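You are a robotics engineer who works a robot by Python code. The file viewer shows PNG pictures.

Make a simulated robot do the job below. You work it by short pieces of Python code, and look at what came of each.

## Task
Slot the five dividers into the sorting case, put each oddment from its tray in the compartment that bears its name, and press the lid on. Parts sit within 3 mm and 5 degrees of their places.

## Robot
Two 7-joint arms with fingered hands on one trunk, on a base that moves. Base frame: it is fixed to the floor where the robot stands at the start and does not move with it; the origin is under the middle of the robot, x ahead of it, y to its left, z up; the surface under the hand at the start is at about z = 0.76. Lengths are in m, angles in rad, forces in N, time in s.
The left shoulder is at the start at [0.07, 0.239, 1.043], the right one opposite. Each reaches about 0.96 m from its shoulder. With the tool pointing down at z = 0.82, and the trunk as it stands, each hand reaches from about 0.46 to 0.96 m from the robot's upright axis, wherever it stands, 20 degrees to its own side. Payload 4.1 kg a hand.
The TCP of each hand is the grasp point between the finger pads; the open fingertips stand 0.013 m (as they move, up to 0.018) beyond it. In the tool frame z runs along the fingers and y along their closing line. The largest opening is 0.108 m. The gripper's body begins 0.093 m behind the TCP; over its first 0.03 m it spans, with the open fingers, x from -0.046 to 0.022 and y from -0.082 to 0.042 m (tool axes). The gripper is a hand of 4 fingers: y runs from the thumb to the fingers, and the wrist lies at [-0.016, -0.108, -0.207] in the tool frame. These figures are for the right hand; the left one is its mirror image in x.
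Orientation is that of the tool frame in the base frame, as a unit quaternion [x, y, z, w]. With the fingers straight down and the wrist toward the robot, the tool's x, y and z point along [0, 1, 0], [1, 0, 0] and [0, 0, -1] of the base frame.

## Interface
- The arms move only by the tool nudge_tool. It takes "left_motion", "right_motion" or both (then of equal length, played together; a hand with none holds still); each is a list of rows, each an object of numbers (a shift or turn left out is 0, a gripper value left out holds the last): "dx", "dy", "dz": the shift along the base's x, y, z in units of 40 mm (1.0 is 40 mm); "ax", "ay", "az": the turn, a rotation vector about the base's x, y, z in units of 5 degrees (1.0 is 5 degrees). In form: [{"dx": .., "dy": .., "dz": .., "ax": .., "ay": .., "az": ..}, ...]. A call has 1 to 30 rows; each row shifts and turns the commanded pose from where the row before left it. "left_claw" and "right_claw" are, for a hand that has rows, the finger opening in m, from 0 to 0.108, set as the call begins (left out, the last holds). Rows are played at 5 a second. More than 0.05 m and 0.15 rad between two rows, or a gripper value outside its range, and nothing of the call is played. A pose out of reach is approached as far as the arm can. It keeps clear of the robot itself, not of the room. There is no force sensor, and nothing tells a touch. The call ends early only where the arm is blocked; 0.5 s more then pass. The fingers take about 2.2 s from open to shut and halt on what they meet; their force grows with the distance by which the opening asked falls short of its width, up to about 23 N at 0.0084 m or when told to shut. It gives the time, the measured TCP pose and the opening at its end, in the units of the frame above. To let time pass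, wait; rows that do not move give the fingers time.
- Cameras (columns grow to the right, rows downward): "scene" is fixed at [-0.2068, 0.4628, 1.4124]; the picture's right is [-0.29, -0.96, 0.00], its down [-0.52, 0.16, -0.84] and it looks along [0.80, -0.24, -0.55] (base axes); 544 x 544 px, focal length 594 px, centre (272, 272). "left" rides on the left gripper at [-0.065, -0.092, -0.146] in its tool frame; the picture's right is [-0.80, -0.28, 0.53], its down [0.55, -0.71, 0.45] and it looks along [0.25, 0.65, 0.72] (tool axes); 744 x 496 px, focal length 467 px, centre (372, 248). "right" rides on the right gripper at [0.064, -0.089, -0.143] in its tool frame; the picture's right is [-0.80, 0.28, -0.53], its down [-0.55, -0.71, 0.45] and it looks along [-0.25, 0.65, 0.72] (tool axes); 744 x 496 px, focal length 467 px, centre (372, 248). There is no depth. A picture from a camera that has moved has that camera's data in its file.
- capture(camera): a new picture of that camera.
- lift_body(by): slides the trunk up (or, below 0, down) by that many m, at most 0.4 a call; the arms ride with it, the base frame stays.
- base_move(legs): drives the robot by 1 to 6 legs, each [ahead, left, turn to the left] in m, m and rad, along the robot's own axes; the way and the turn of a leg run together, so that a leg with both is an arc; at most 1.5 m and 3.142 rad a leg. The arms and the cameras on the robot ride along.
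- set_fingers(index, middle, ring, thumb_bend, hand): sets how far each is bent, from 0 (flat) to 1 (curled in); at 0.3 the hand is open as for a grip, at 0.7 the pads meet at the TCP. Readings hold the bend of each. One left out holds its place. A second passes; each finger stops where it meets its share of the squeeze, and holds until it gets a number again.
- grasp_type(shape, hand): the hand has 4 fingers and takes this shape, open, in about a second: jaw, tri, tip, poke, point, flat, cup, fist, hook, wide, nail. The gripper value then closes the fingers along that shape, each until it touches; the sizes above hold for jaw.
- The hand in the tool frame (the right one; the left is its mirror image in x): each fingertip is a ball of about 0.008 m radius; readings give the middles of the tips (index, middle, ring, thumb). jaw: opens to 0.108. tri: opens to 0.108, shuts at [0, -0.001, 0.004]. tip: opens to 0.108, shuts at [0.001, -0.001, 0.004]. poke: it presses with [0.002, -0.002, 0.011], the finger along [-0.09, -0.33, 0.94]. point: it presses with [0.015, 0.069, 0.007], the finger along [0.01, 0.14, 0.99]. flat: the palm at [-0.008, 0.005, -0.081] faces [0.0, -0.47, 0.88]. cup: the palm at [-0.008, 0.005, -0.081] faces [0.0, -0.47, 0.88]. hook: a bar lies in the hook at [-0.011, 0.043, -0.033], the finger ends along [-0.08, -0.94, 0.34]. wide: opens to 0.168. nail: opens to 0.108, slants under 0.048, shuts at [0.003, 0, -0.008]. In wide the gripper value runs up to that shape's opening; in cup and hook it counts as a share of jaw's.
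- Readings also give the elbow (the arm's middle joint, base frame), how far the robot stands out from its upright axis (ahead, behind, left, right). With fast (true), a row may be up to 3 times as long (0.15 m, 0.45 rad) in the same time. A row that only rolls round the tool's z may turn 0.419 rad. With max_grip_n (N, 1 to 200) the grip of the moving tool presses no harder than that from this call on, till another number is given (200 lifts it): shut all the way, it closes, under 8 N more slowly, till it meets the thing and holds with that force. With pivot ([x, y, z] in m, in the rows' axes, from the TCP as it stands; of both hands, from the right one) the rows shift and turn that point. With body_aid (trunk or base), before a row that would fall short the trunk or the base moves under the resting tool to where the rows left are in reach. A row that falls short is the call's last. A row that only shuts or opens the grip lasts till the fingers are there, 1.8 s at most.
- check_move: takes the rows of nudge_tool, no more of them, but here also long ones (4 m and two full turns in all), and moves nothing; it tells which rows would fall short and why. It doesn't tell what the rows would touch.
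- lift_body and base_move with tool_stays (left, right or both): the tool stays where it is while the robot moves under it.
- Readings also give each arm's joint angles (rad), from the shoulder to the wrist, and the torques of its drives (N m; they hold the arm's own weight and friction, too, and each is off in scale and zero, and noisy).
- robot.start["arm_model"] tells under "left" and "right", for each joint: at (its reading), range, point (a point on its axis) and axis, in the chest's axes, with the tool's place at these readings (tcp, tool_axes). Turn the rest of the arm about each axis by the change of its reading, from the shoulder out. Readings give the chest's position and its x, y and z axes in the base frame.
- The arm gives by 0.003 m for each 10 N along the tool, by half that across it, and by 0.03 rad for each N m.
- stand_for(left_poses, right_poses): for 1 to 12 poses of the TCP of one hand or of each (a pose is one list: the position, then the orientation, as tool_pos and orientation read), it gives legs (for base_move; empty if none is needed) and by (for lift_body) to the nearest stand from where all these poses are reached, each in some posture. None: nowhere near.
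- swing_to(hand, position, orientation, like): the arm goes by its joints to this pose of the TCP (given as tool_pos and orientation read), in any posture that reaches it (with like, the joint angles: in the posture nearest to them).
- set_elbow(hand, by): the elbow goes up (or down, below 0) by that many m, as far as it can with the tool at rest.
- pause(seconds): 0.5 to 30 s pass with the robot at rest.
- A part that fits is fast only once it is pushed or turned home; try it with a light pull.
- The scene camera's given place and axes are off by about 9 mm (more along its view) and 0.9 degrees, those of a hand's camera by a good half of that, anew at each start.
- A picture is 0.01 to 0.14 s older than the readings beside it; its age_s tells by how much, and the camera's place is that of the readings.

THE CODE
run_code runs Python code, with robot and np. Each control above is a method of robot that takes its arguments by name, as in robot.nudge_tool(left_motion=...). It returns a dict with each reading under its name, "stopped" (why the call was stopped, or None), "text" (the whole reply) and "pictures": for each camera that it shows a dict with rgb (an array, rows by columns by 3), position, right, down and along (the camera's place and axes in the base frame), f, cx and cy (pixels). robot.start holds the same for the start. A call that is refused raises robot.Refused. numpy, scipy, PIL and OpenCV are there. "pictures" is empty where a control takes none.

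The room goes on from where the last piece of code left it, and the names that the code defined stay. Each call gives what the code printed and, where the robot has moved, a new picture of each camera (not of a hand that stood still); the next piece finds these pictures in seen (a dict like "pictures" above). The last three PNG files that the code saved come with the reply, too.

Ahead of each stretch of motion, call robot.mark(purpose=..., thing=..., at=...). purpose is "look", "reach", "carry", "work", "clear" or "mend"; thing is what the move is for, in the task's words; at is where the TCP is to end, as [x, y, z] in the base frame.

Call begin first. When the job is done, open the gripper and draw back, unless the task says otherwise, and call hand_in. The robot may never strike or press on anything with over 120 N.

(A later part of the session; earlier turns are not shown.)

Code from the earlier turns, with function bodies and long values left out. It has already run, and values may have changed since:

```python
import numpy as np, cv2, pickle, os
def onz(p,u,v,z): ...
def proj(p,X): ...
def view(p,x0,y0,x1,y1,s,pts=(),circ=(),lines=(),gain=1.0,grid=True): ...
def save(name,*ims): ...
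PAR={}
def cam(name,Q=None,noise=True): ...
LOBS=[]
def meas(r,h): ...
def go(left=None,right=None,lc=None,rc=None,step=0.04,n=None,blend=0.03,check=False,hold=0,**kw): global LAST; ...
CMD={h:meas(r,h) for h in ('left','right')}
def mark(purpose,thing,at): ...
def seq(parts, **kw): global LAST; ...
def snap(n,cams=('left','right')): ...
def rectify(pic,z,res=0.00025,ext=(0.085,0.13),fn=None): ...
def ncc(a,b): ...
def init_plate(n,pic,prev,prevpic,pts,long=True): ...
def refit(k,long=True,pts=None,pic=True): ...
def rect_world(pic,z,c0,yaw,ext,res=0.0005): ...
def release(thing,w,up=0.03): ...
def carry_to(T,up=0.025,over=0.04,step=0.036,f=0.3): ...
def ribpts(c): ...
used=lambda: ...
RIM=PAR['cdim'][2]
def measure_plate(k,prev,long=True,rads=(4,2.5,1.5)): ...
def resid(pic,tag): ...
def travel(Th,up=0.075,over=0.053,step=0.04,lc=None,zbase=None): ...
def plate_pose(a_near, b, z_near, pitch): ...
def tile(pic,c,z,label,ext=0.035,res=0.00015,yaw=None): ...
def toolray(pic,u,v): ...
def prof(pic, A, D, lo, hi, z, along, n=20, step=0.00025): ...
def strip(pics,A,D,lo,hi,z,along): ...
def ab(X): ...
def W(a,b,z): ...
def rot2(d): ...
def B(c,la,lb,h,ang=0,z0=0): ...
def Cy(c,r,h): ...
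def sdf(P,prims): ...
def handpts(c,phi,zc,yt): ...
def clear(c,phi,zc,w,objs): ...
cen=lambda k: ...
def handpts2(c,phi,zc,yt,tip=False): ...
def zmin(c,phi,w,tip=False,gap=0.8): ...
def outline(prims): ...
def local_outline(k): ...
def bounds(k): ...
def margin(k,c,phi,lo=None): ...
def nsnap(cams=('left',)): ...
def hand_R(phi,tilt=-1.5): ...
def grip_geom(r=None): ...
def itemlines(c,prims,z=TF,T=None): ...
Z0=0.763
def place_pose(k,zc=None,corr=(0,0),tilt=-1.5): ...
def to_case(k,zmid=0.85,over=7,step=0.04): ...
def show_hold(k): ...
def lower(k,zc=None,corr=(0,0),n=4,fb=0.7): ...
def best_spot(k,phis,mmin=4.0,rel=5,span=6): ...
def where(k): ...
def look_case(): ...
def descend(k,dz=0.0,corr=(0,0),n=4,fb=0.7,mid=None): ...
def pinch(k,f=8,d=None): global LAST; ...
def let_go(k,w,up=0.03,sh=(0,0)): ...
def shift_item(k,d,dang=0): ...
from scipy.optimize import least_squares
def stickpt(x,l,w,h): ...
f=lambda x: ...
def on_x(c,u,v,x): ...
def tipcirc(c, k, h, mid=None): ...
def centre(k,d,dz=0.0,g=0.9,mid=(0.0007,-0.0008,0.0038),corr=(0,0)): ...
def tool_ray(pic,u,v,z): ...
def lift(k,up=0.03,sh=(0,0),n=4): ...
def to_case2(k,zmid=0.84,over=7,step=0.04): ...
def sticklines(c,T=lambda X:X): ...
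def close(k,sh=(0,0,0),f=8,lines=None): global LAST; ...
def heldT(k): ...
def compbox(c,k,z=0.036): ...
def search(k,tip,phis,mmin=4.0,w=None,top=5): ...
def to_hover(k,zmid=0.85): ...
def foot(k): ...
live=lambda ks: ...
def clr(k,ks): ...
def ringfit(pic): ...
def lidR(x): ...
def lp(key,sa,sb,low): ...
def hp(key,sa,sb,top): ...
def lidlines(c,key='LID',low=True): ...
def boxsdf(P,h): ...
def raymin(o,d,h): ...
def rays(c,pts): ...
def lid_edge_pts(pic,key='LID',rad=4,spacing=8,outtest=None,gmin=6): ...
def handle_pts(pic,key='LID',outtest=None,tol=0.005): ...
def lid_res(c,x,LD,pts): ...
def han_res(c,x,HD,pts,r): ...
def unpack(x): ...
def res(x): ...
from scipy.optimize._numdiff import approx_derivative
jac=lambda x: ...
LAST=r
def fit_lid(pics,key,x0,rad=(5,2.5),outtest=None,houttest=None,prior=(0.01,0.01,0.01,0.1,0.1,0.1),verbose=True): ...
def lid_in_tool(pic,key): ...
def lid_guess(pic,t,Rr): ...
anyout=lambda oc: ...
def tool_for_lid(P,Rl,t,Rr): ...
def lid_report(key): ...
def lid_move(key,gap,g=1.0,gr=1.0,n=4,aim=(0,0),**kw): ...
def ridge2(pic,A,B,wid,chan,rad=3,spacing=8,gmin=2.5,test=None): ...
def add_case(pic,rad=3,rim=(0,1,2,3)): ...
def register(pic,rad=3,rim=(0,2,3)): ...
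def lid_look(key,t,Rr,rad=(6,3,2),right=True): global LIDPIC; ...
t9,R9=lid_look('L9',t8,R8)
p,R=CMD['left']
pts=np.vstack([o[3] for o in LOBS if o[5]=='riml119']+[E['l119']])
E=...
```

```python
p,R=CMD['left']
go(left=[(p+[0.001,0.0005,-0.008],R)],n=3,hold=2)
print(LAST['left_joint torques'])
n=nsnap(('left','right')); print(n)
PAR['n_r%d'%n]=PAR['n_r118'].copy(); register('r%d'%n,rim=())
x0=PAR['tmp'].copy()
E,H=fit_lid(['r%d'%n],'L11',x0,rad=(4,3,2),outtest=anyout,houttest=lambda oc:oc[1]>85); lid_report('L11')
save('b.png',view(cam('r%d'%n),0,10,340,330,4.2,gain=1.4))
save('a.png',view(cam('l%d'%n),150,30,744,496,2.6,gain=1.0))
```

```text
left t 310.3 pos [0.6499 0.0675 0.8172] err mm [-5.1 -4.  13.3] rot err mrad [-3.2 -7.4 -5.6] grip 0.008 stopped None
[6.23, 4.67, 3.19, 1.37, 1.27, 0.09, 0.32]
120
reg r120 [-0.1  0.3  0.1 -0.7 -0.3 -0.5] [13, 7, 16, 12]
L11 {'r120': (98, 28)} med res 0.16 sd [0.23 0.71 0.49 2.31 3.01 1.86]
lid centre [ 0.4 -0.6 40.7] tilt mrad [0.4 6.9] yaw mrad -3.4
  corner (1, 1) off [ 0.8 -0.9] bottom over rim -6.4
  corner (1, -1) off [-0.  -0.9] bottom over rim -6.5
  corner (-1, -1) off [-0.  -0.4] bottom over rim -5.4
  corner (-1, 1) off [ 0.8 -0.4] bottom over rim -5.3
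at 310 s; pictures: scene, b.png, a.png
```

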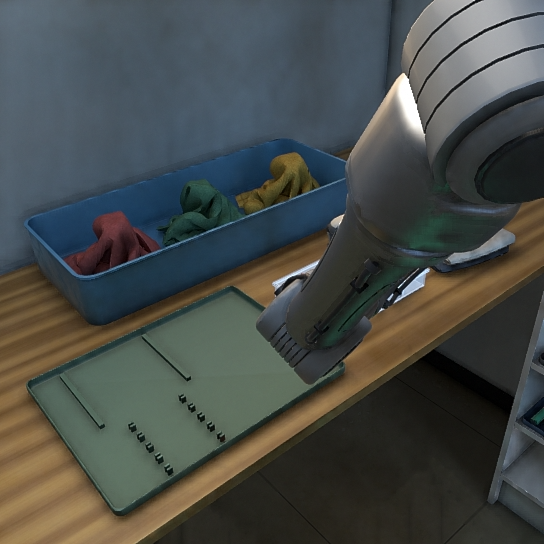

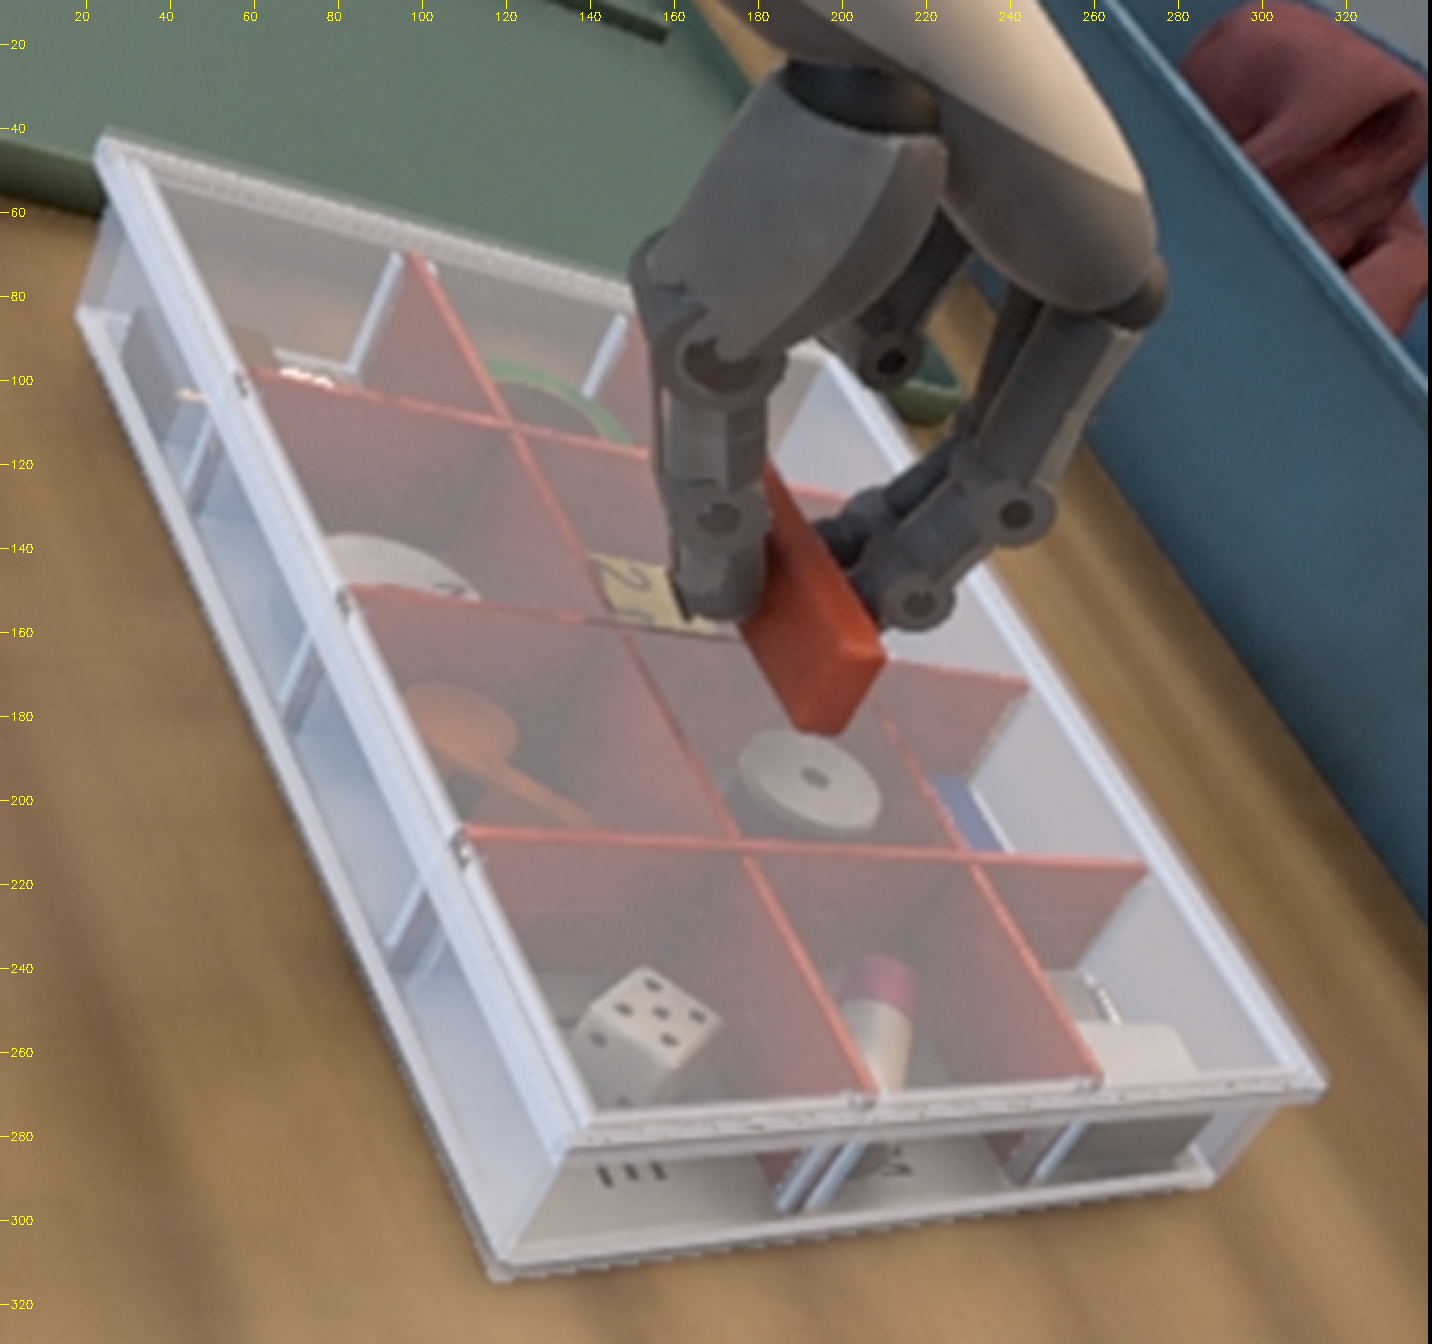

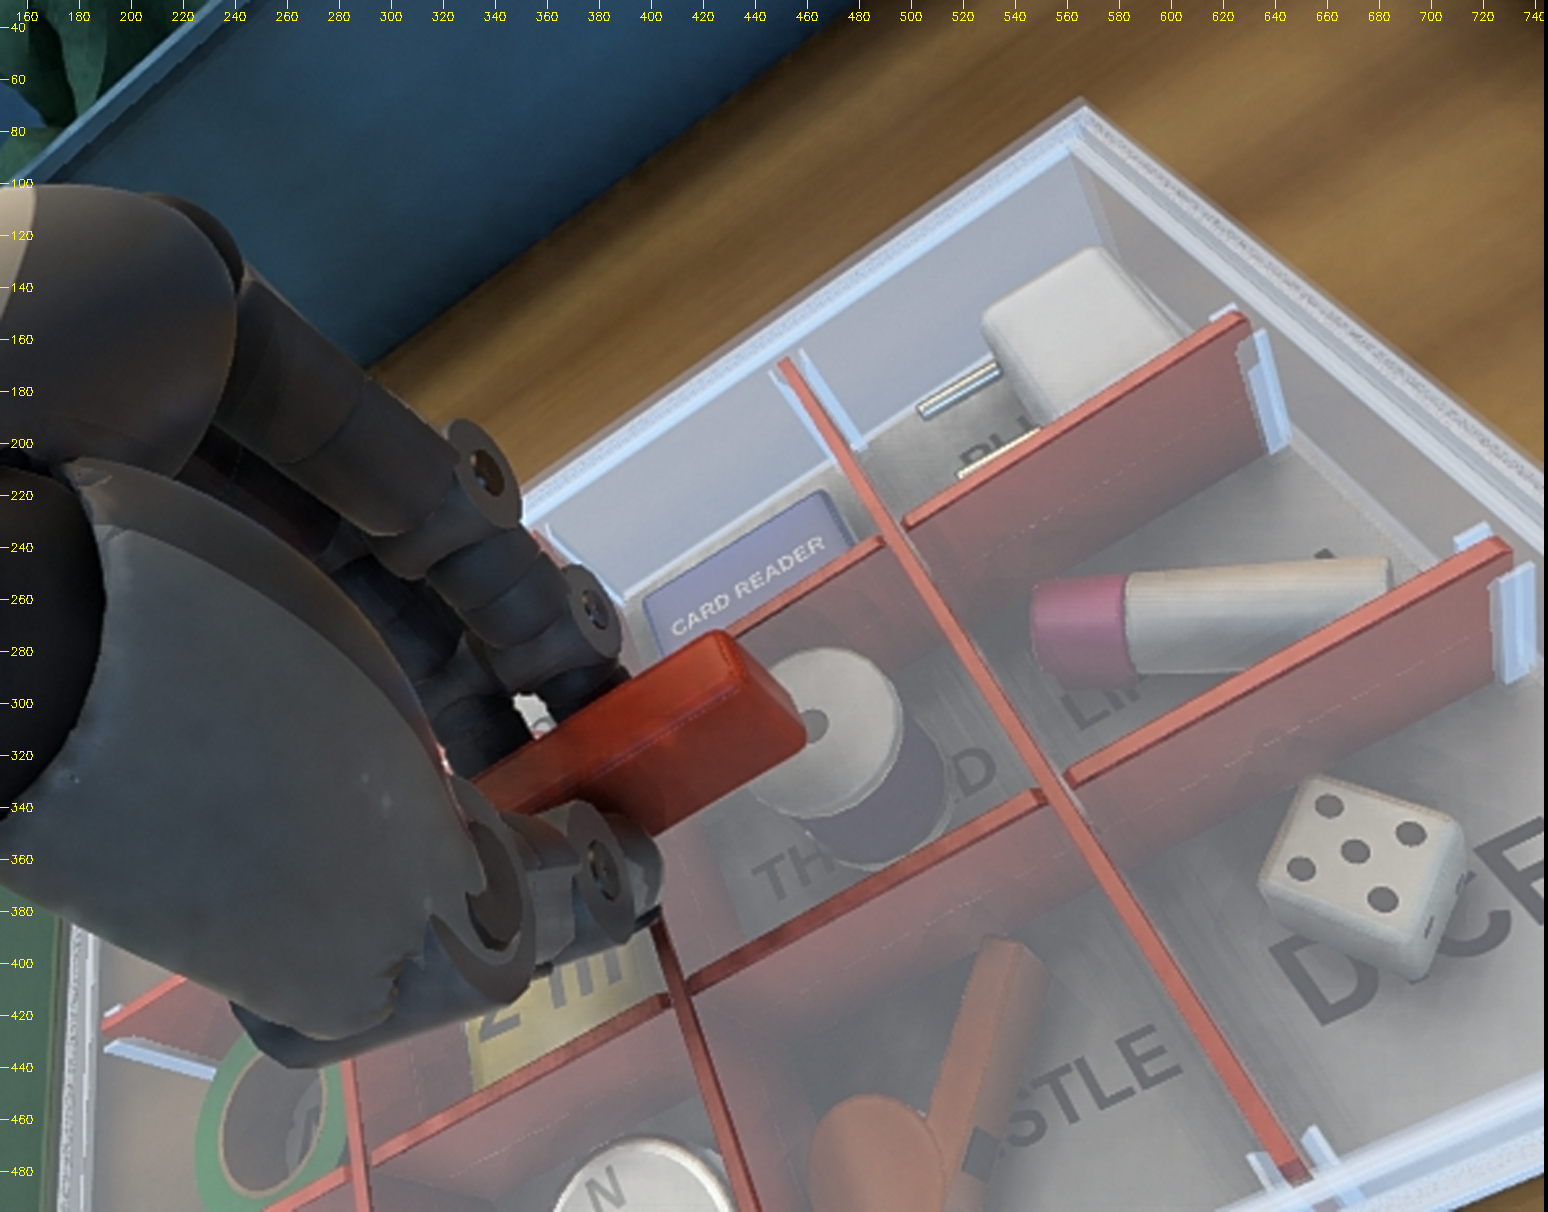

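```python
import cv2
print(PAR['dtop'],PAR['ddim'],PAR['cdim'],RIM)
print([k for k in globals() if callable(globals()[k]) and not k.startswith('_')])
c=cam('l120'); print(c.keys())
save('a.png',view(cam('l118'),500,50,640,160,9,gain=1.0))
save('b.png',view(cam('l120'),500,50,640,160,9,gain=1.0))
```

```text
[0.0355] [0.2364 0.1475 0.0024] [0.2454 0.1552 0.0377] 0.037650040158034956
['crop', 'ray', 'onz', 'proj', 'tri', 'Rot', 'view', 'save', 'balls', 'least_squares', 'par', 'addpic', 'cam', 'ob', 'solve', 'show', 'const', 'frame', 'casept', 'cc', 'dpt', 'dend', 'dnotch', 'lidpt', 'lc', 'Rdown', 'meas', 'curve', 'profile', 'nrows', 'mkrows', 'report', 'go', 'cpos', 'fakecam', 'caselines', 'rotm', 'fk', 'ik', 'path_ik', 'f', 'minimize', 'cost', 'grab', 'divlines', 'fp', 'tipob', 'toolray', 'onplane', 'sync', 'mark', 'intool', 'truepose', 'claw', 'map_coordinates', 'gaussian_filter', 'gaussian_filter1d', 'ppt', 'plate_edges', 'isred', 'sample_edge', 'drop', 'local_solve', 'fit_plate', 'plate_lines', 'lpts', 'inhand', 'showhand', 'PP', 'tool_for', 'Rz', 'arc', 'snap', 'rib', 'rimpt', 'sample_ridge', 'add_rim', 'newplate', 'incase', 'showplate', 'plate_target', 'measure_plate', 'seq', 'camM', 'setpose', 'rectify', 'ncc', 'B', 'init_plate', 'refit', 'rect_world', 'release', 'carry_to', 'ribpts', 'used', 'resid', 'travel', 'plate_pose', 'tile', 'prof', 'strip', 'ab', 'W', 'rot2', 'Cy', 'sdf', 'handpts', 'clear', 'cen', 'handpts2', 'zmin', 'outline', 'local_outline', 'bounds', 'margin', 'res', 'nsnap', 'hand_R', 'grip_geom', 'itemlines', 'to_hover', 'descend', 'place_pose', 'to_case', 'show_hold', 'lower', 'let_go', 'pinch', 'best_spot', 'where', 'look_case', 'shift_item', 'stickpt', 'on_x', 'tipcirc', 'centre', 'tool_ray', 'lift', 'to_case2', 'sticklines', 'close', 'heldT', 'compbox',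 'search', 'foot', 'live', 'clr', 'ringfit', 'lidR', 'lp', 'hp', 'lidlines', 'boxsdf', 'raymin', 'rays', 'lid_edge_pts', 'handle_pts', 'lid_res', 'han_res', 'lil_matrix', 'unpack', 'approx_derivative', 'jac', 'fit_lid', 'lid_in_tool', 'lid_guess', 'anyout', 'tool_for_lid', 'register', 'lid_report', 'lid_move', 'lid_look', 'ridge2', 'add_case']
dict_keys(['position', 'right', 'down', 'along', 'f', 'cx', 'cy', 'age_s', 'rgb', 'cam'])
at 310 s; pictures: a.png, b.png
```

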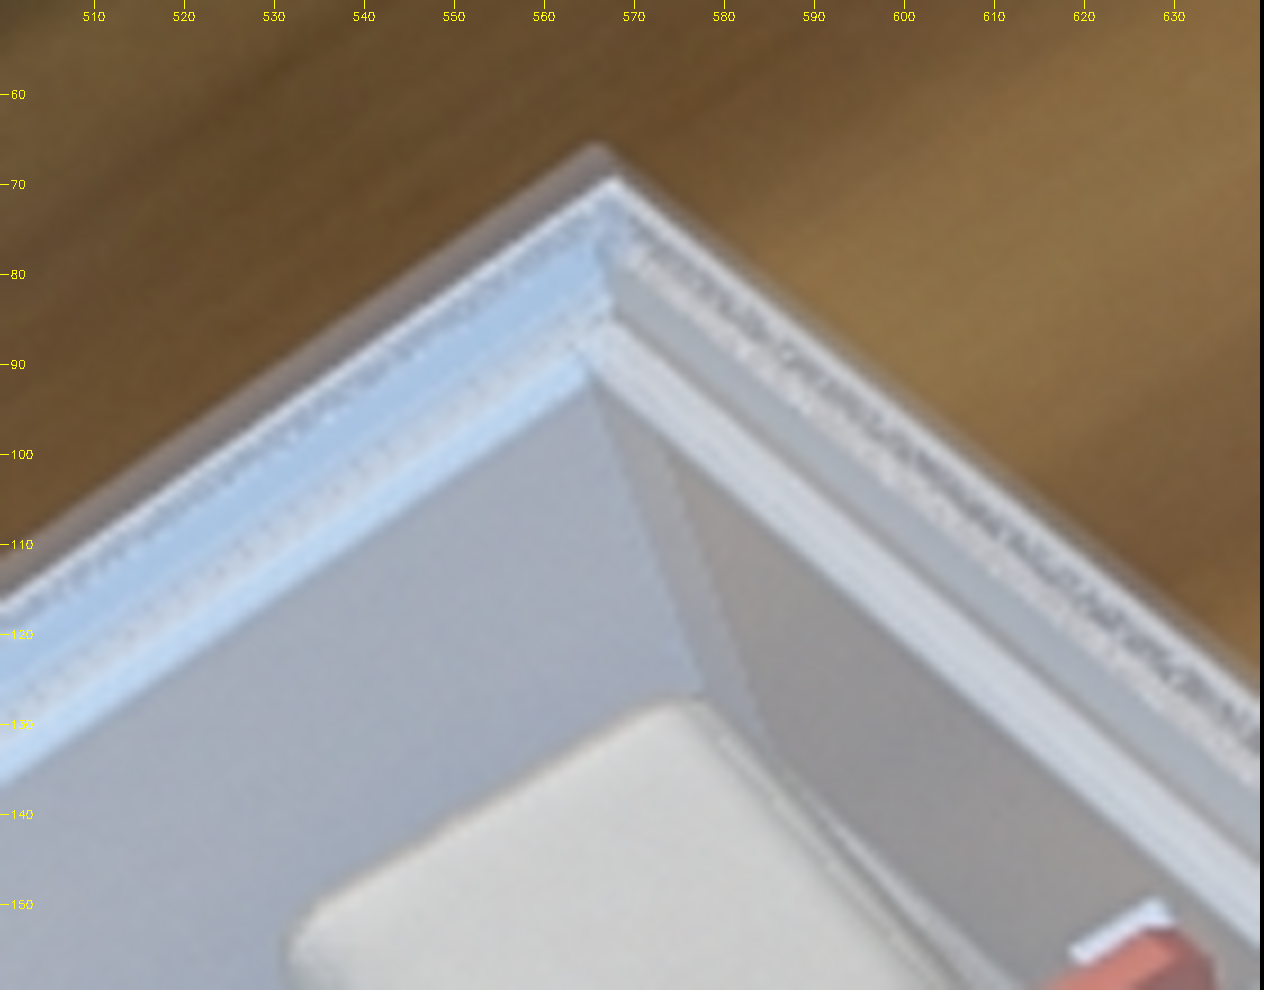

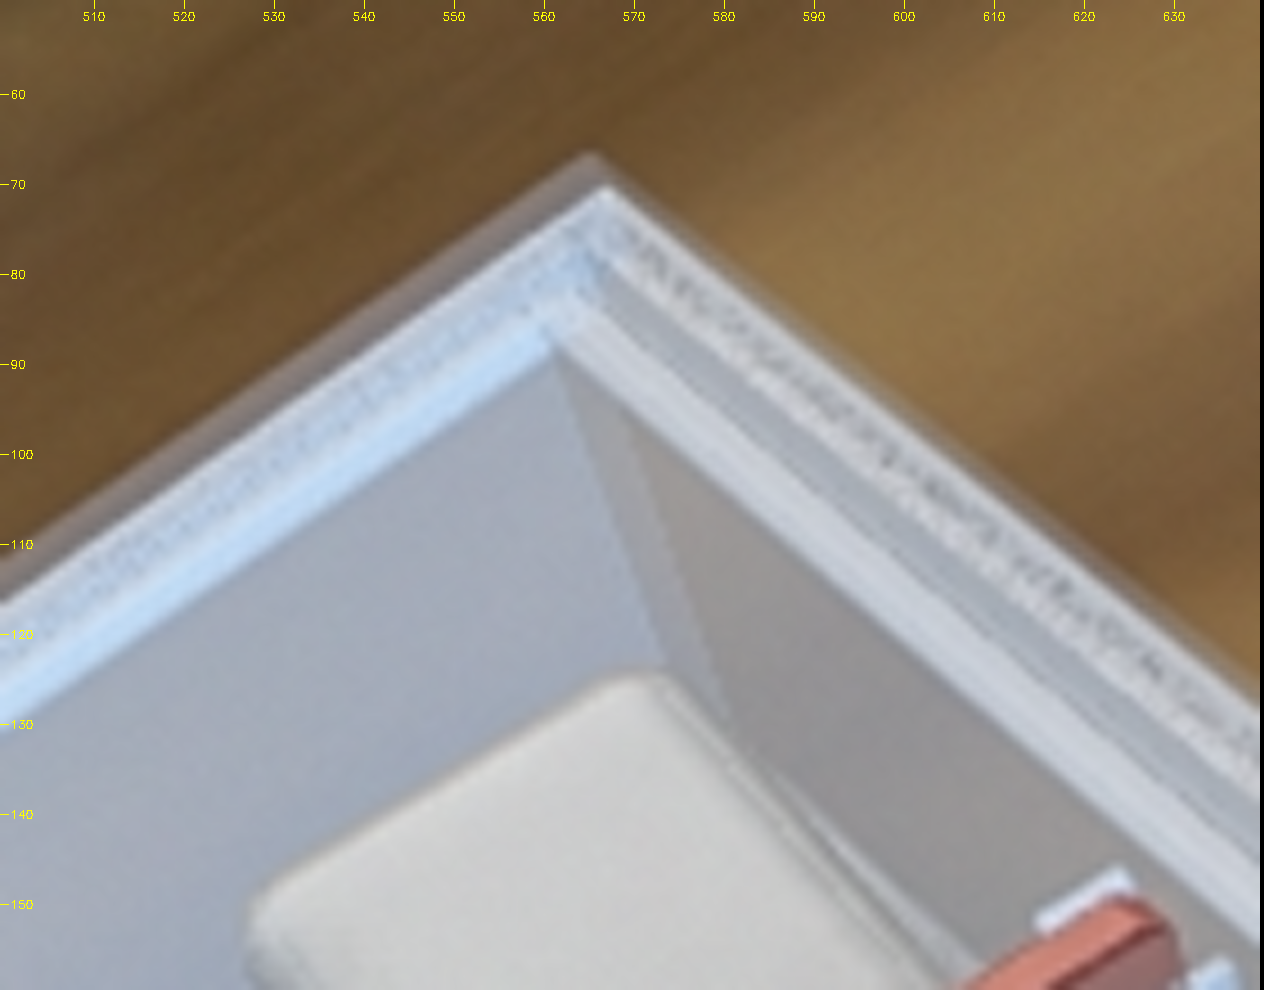

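```python
def gray(p): return cv2.cvtColor(np.ascontiguousarray(cam(p)['rgb']).astype(np.uint8),cv2.COLOR_RGB2GRAY)
def track(a,b,pts,win=17,guess=None):
    p0=np.float32(pts).reshape(-1,1,2); g=(p0 if guess is None else np.float32(guess).reshape(-1,1,2)).copy()
    p1,st,er=cv2.calcOpticalFlowPyrLK(gray(a),gray(b),p0,g,winSize=(win,win),maxLevel=1,flags=cv2.OPTFLOW_USE_INITIAL_FLOW,criteria=(3,50,0.005))
    return p1.reshape(-1,2)
F=[((563,338),.0355),((499,236),.0355),((417,413),.0355),((630,153),.0355),((732,241),.0355),((457,171),.0355),((199,425),.0355),((296,477),.0355),((655,484),.0355),
   ((665,342),.022),((696,352),.022),((675,359),.022),((654,366),.022),((686,377),.022),((467,311),.030),((425,268),.009),((445,256),.009),((464,243),.009),
   ((455,365),.0025),((530,328),.0025),((570,302),.0025),((548,455),.0025),((575,445),.0025),((597,433),.0025),((660,412),.0025),((736,375),.0025),((509,189),.011),((660,243),.0025),((380,490),.015),((690,252),.015)]
uv=np.array([f_[0] for f_ in F],float); c8=cam('l118')
P3=np.array([onz(c8,*f_[0],Z0+f_[1]) if True else 0 for f_ in F])
for pic in ('l119','l120'):
    q=track('l118',pic,uv,guess=uv+[-5,-3])
    def fr(x):
        PAR['n_'+pic]=x; c=cam(pic); return np.r_[(np.array([proj(c,P)[:2] for P in P3])-q).ravel()/0.3]
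    o=least_squares(fr,np.zeros(6),jac=lambda x:approx_derivative(fr,x,method='3-point',abs_step=2e-5),loss='cauchy',x_scale=[.001]*6); fr(o.x)
    print(pic,(o.x*1000).round(1),'med px',np.median(abs(o.fun))*0.3, 'cam shift',(cam(pic)['position']-c8['position'])*1000)
    E,H=fit_lid([pic],'tmp2',lid_guess(pic,t9,R9),rad=(4,3,2),outtest=anyout,houttest=lambda oc:oc[1]>85); lid_report('tmp2')
```

```text
l119 [-0.4 -1.6  2.  -0.9 -0.5 -0.2] med px 0.06887222819528915 cam shift [ 0.0224 -0.3732 -3.2677]
tmp2 {'l119': (72, 51)} med res 0.19 sd [0.1  0.07 0.11 0.88 1.51 2.06]
lid centre [-0.3 -0.7 41.9] tilt mrad [6.9 5.5] yaw mrad 1.5
  corner (1, 1) off [-0.5 -0.5] bottom over rim -4.3
  corner (1, -1) off [-0.2 -0.5] bottom over rim -6.0
  corner (-1, -1) off [-0.2 -0.8] bottom over rim -5.1
  corner (-1, 1) off [-0.5 -0.8] bottom over rim -3.4
l120 [ 0.5 -1.3  1.8 -1.2 -1.7 -0.2] med px 0.05704905664295268 cam shift [-0.0061  0.5466 -3.1249]
tmp2 {'l120': (66, 49)} med res 0.17 sd [0.11 0.07 0.12 1.   1.65 2.29]
lid centre [-0.1 -0.7 41.9] tilt mrad [7.  4.7] yaw mrad 0.4
  corner (1, 1) off [-0.2 -0.6] bottom over rim -4.2
  corner (1, -1) off [-0.1 -0.6] bottom over rim -5.9
  corner (-1, -1) off [-0.1 -0.7] bottom over rim -5.2
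  corner (-1, 1) off [-0.2 -0.7] bottom over rim -3.4
at 310 s; pictures: none, as the robot has not moved
```

```python
from PIL import Image
def pair(pics,box,s,gain=1.0):
    ims=[view(cam(p),*box,s,gain=gain) for p in pics]
    ims=[im if isinstance(im,Image.Image) else Image.fromarray(im) for im in ims]
    o=Image.new('RGB',(sum(i.width for i in ims),ims[0].height)); x=0
    for i in ims: o.paste(i,(x,0)); x+=i.width
    return o
pair(['l118','l119','l120'],(160,380,210,496),9,1.3).save('a.png')
pair(['r118','r120'],(10,25,100,110),8,1.4).save('b.png')
pair(['r118','r120'],(105,240,185,320),9,1.4).save('c.png')
```

```text
at 310 s; pictures: a.png, b.png, c.png
```

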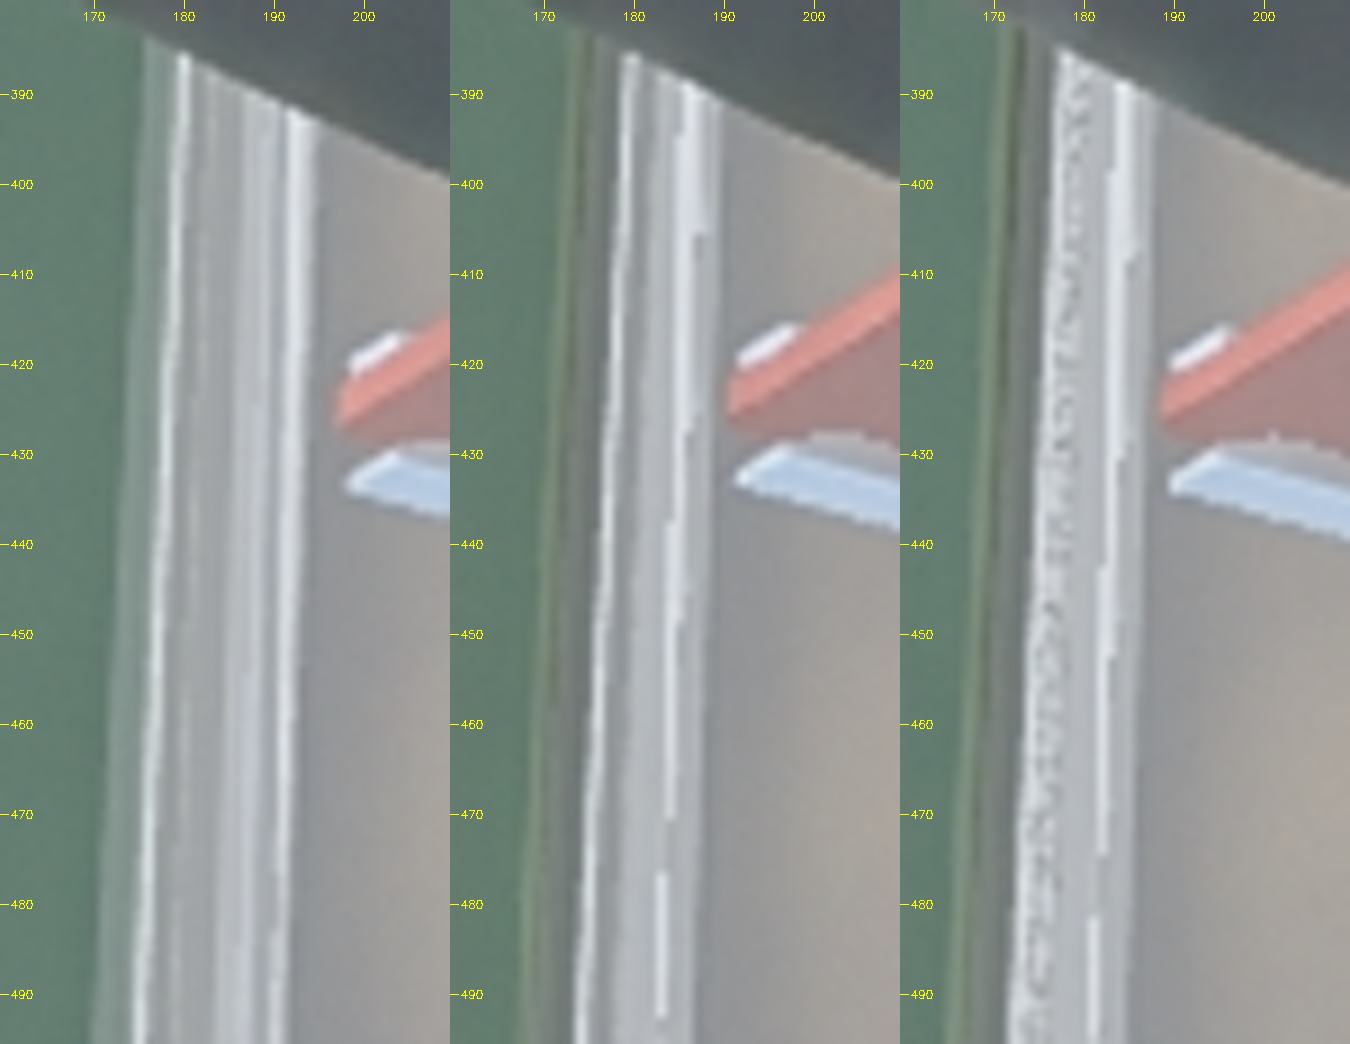

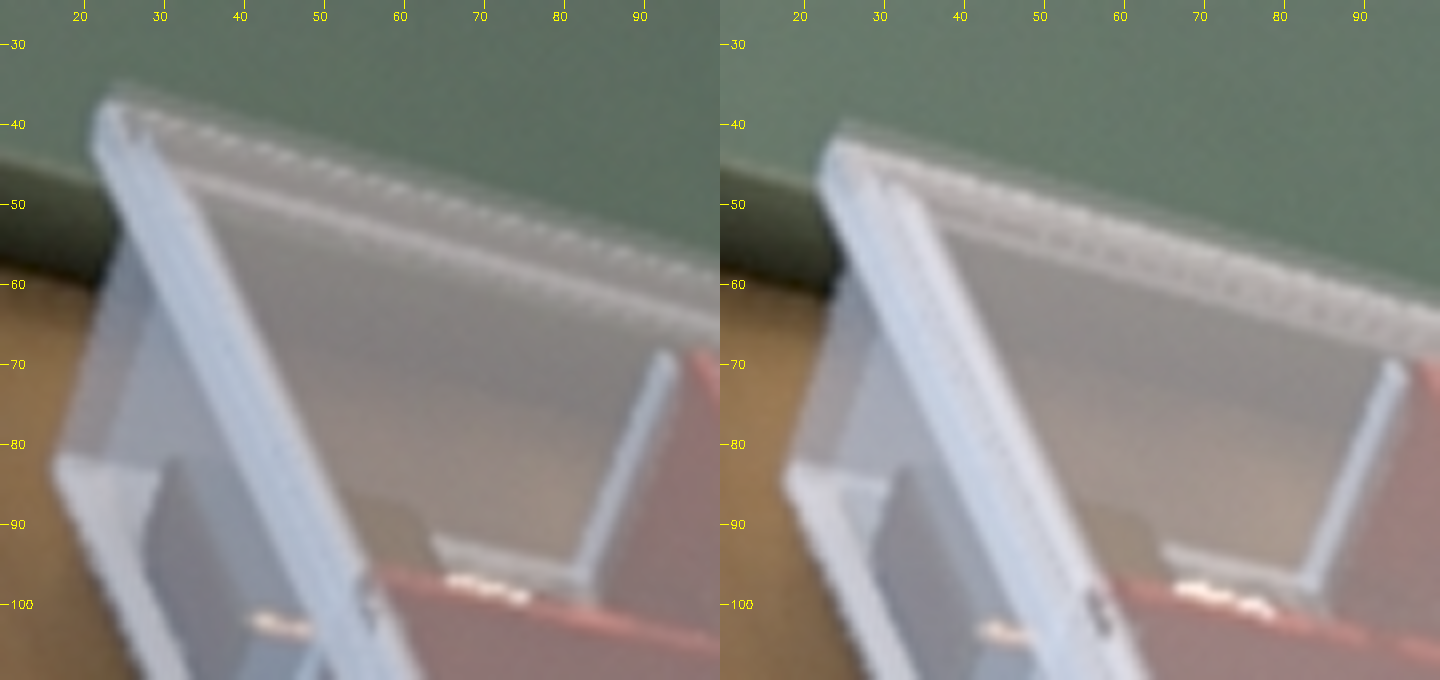

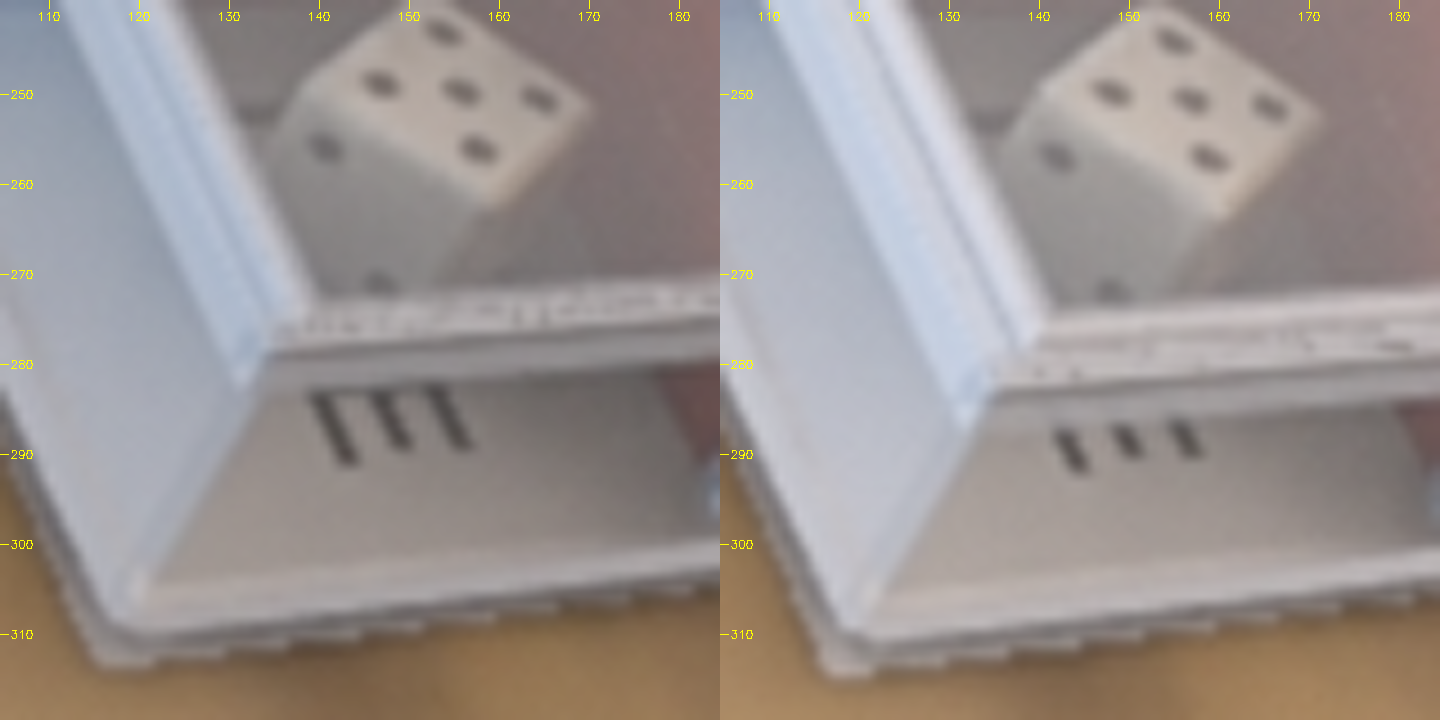

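```python
p,R=CMD['left']; print(p)
go(left=[(np.array([p[0]-0.0015,p[1]-0.0007,0.819]),R)],n=4)
print(LAST['left_joint torques'])
n=nsnap(('left','right')); print(n)
pair(['r120','r%d'%n],(10,25,100,110),8,1.4).save('b.png')
pair(['r120','r%d'%n],(105,240,185,320),9,1.4).save('c.png')
pair(['l120','l%d'%n],(520,50,620,160),7,1.0).save('a.png')
```

```text
[0.655  0.0715 0.8039]
left t 311.6 pos [0.6517 0.0686 0.8204] err mm [-1.8 -2.2  1.4] rot err mrad [ 4.4 -3.   0.7] grip 0.0071 stopped None
[21.71, 2.25, 8.85, 11.31, -1.48, 0.33, 0.56]
121
at 312 s; pictures: scene, b.png, c.png, a.png
```

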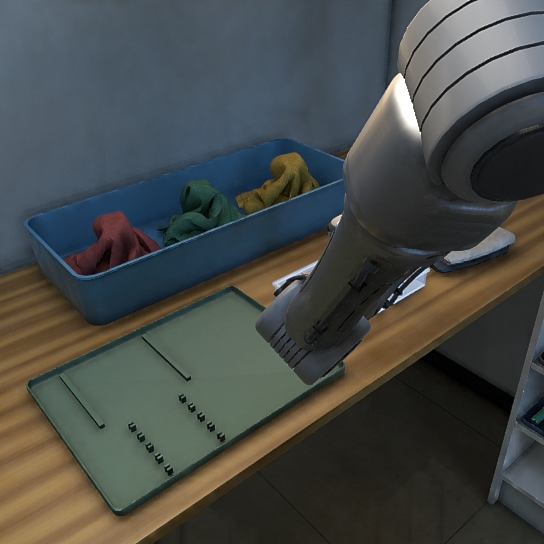

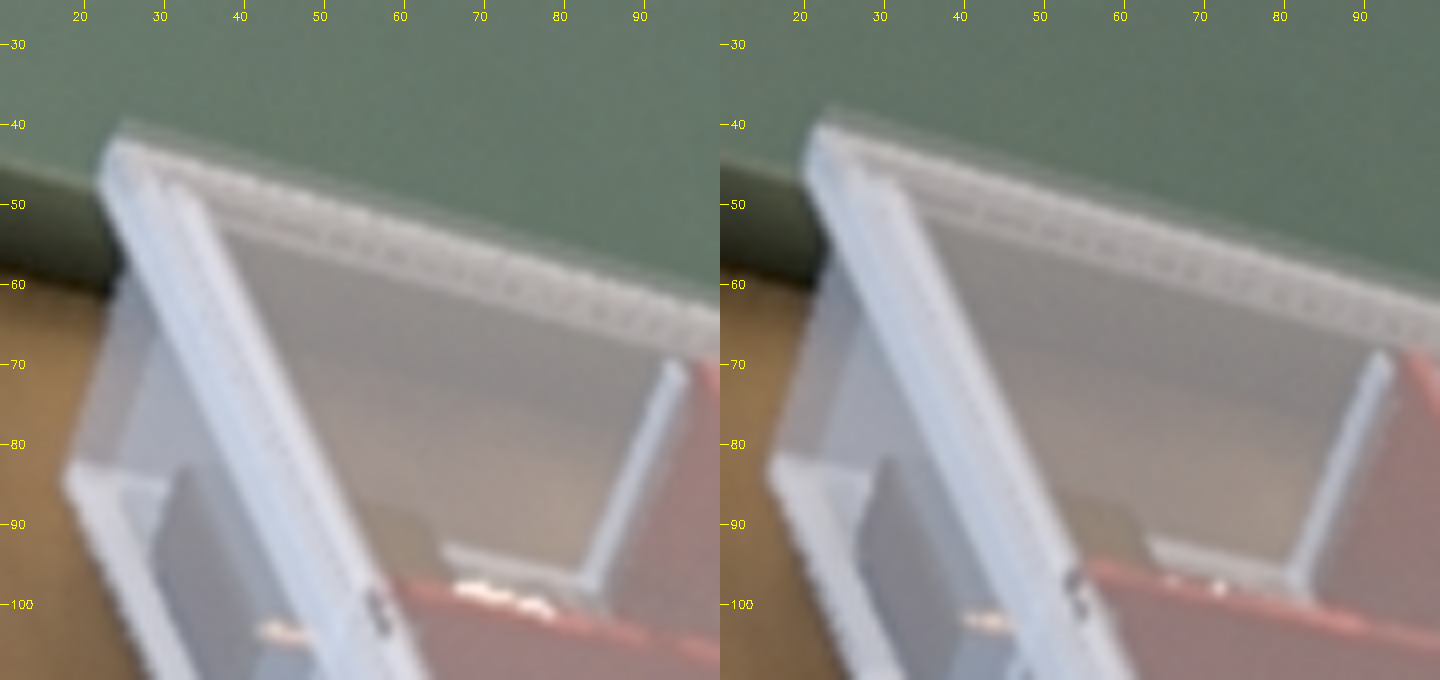

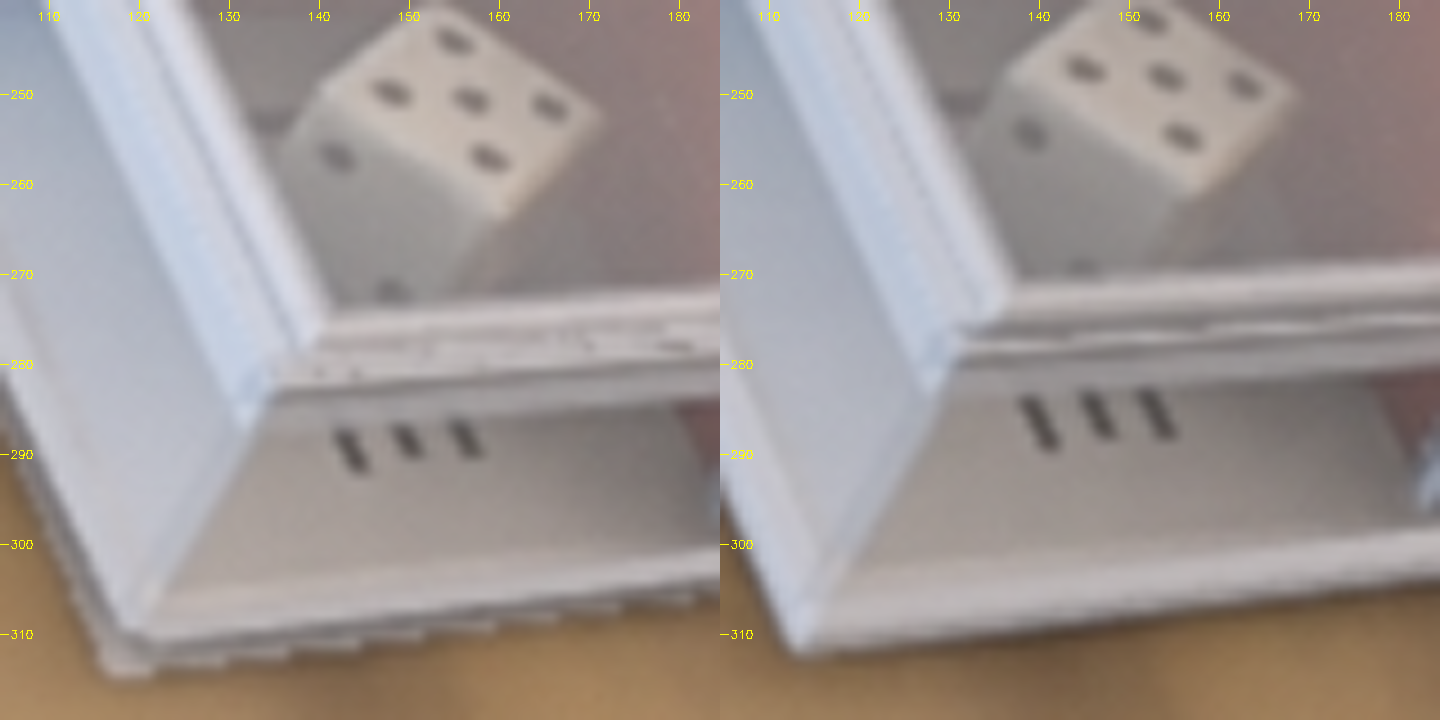

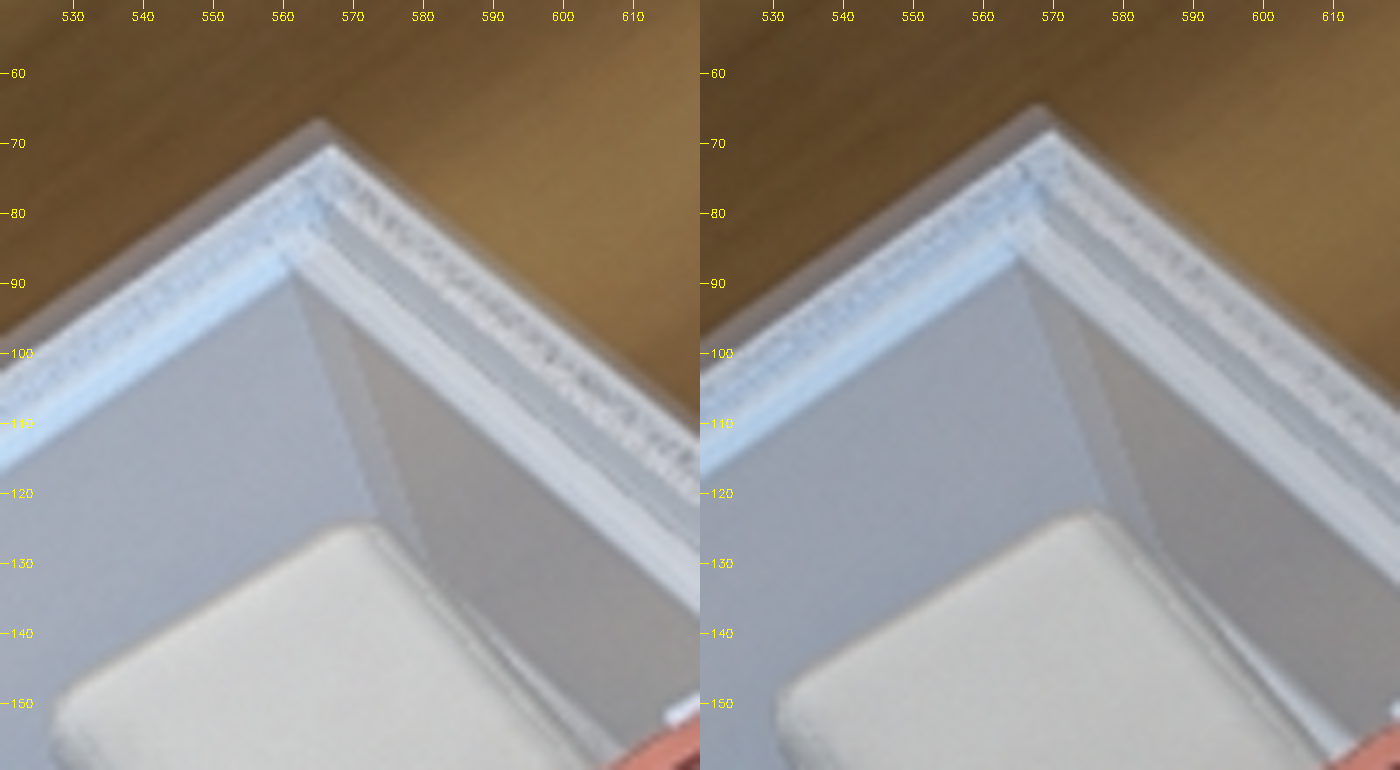

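```python
p,R=CMD['left']
go(left=[(np.array([p[0],p[1],0.8135]),R)],n=3)
print(LAST['left_joint torques']); print(LAST['left_fingertips'])
n=nsnap(('left','right')); print(n)
pair(['r120','r%d'%n],(10,25,100,110),8,1.4).save('b.png')
pair(['r120','r%d'%n],(105,240,185,320),9,1.4).save('c.png')
print(robot.start['left_tool_pos'],robot.start['left_orientation'])
```

```text
left t 312.7 pos [0.6516 0.0684 0.8171] err mm [-1.9 -2.4  3.6] rot err mrad [ 2.3 -6.3 -3.8] grip 0.0069 stopped None
[18.02, 0.86, 7.06, 9.5, -0.48, 0.48, 0.56]
[[-0.0086, 0.0098, 0.0045], [0.0104, 0.011, 0.0038], [0.0274, -0.0049, -0.0708], [-0.0008, -0.0117, 0.0028]]
122
[0.4562, 0.4963, 1.0161] [0.707, 0.707, -0.001, -0.001]
at 313 s; pictures: scene, b.png, c.png
```

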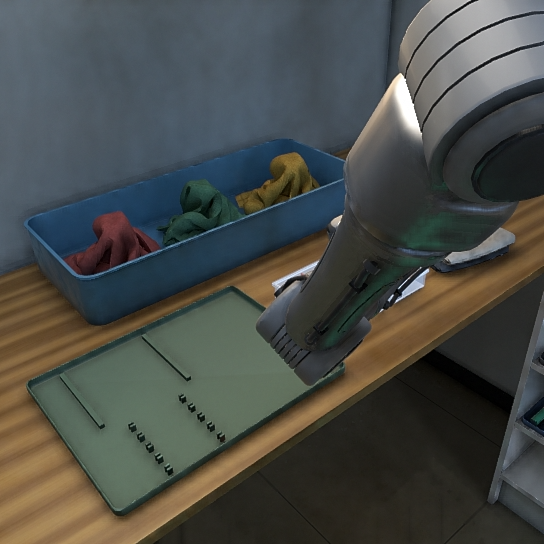

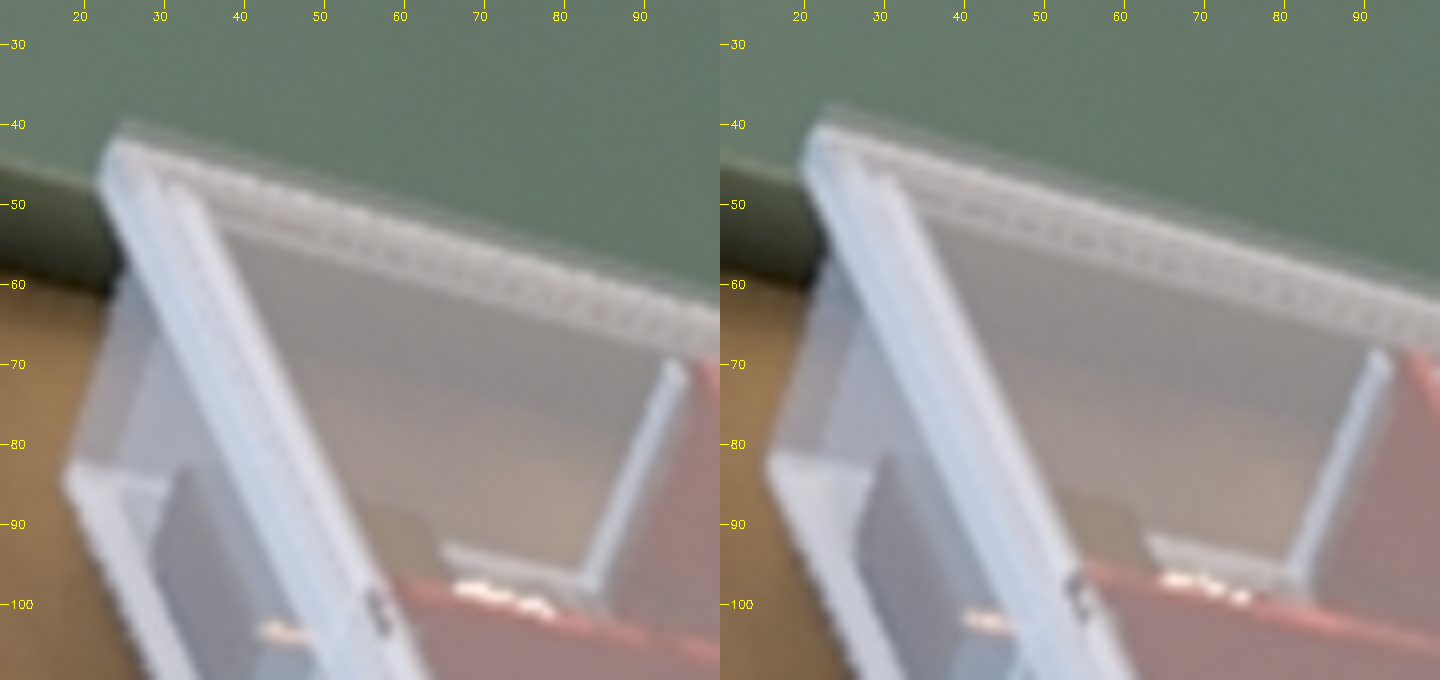

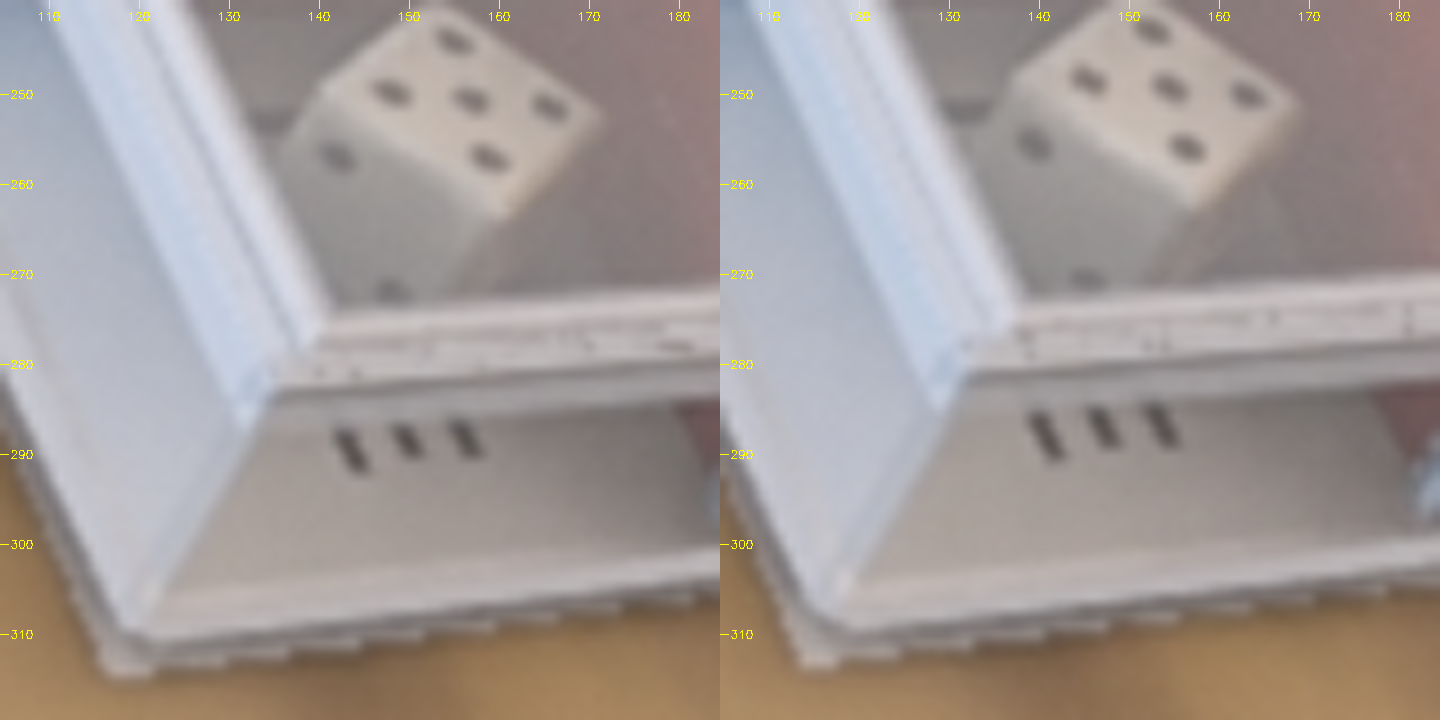

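```python
p,R=CMD['left']; end=np.array([0.575,0.10,0.95])
mark('clear','lid',end)
seq([([(p+[0,0,0.0025],None)],1),([(p+[0,0,0.004],None)],1),([(p+[0,0,0.055],None),(end,None)],8)],left_claw=0.07)
n=nsnap(('left','right')); print(n)
save('a.png',view(cam('l%d'%n),0,0,744,496,2,gain=1.0))
save('b.png',view(cam('r%d'%n),0,10,340,330,4.2,gain=1.3))
```

```text
left t 315.1 pos [0.5717 0.0965 0.9523] err mm [-3.3 -3.5  2.3] rot err mrad [ 2.8 -9.1 -1. ] grip 0.0692 stopped None
[16.3, 2.72, 8.04, 8.49, -0.67, 0.26, 0.45]
123
at 315 s; pictures: scene, left, a.png, b.png
```

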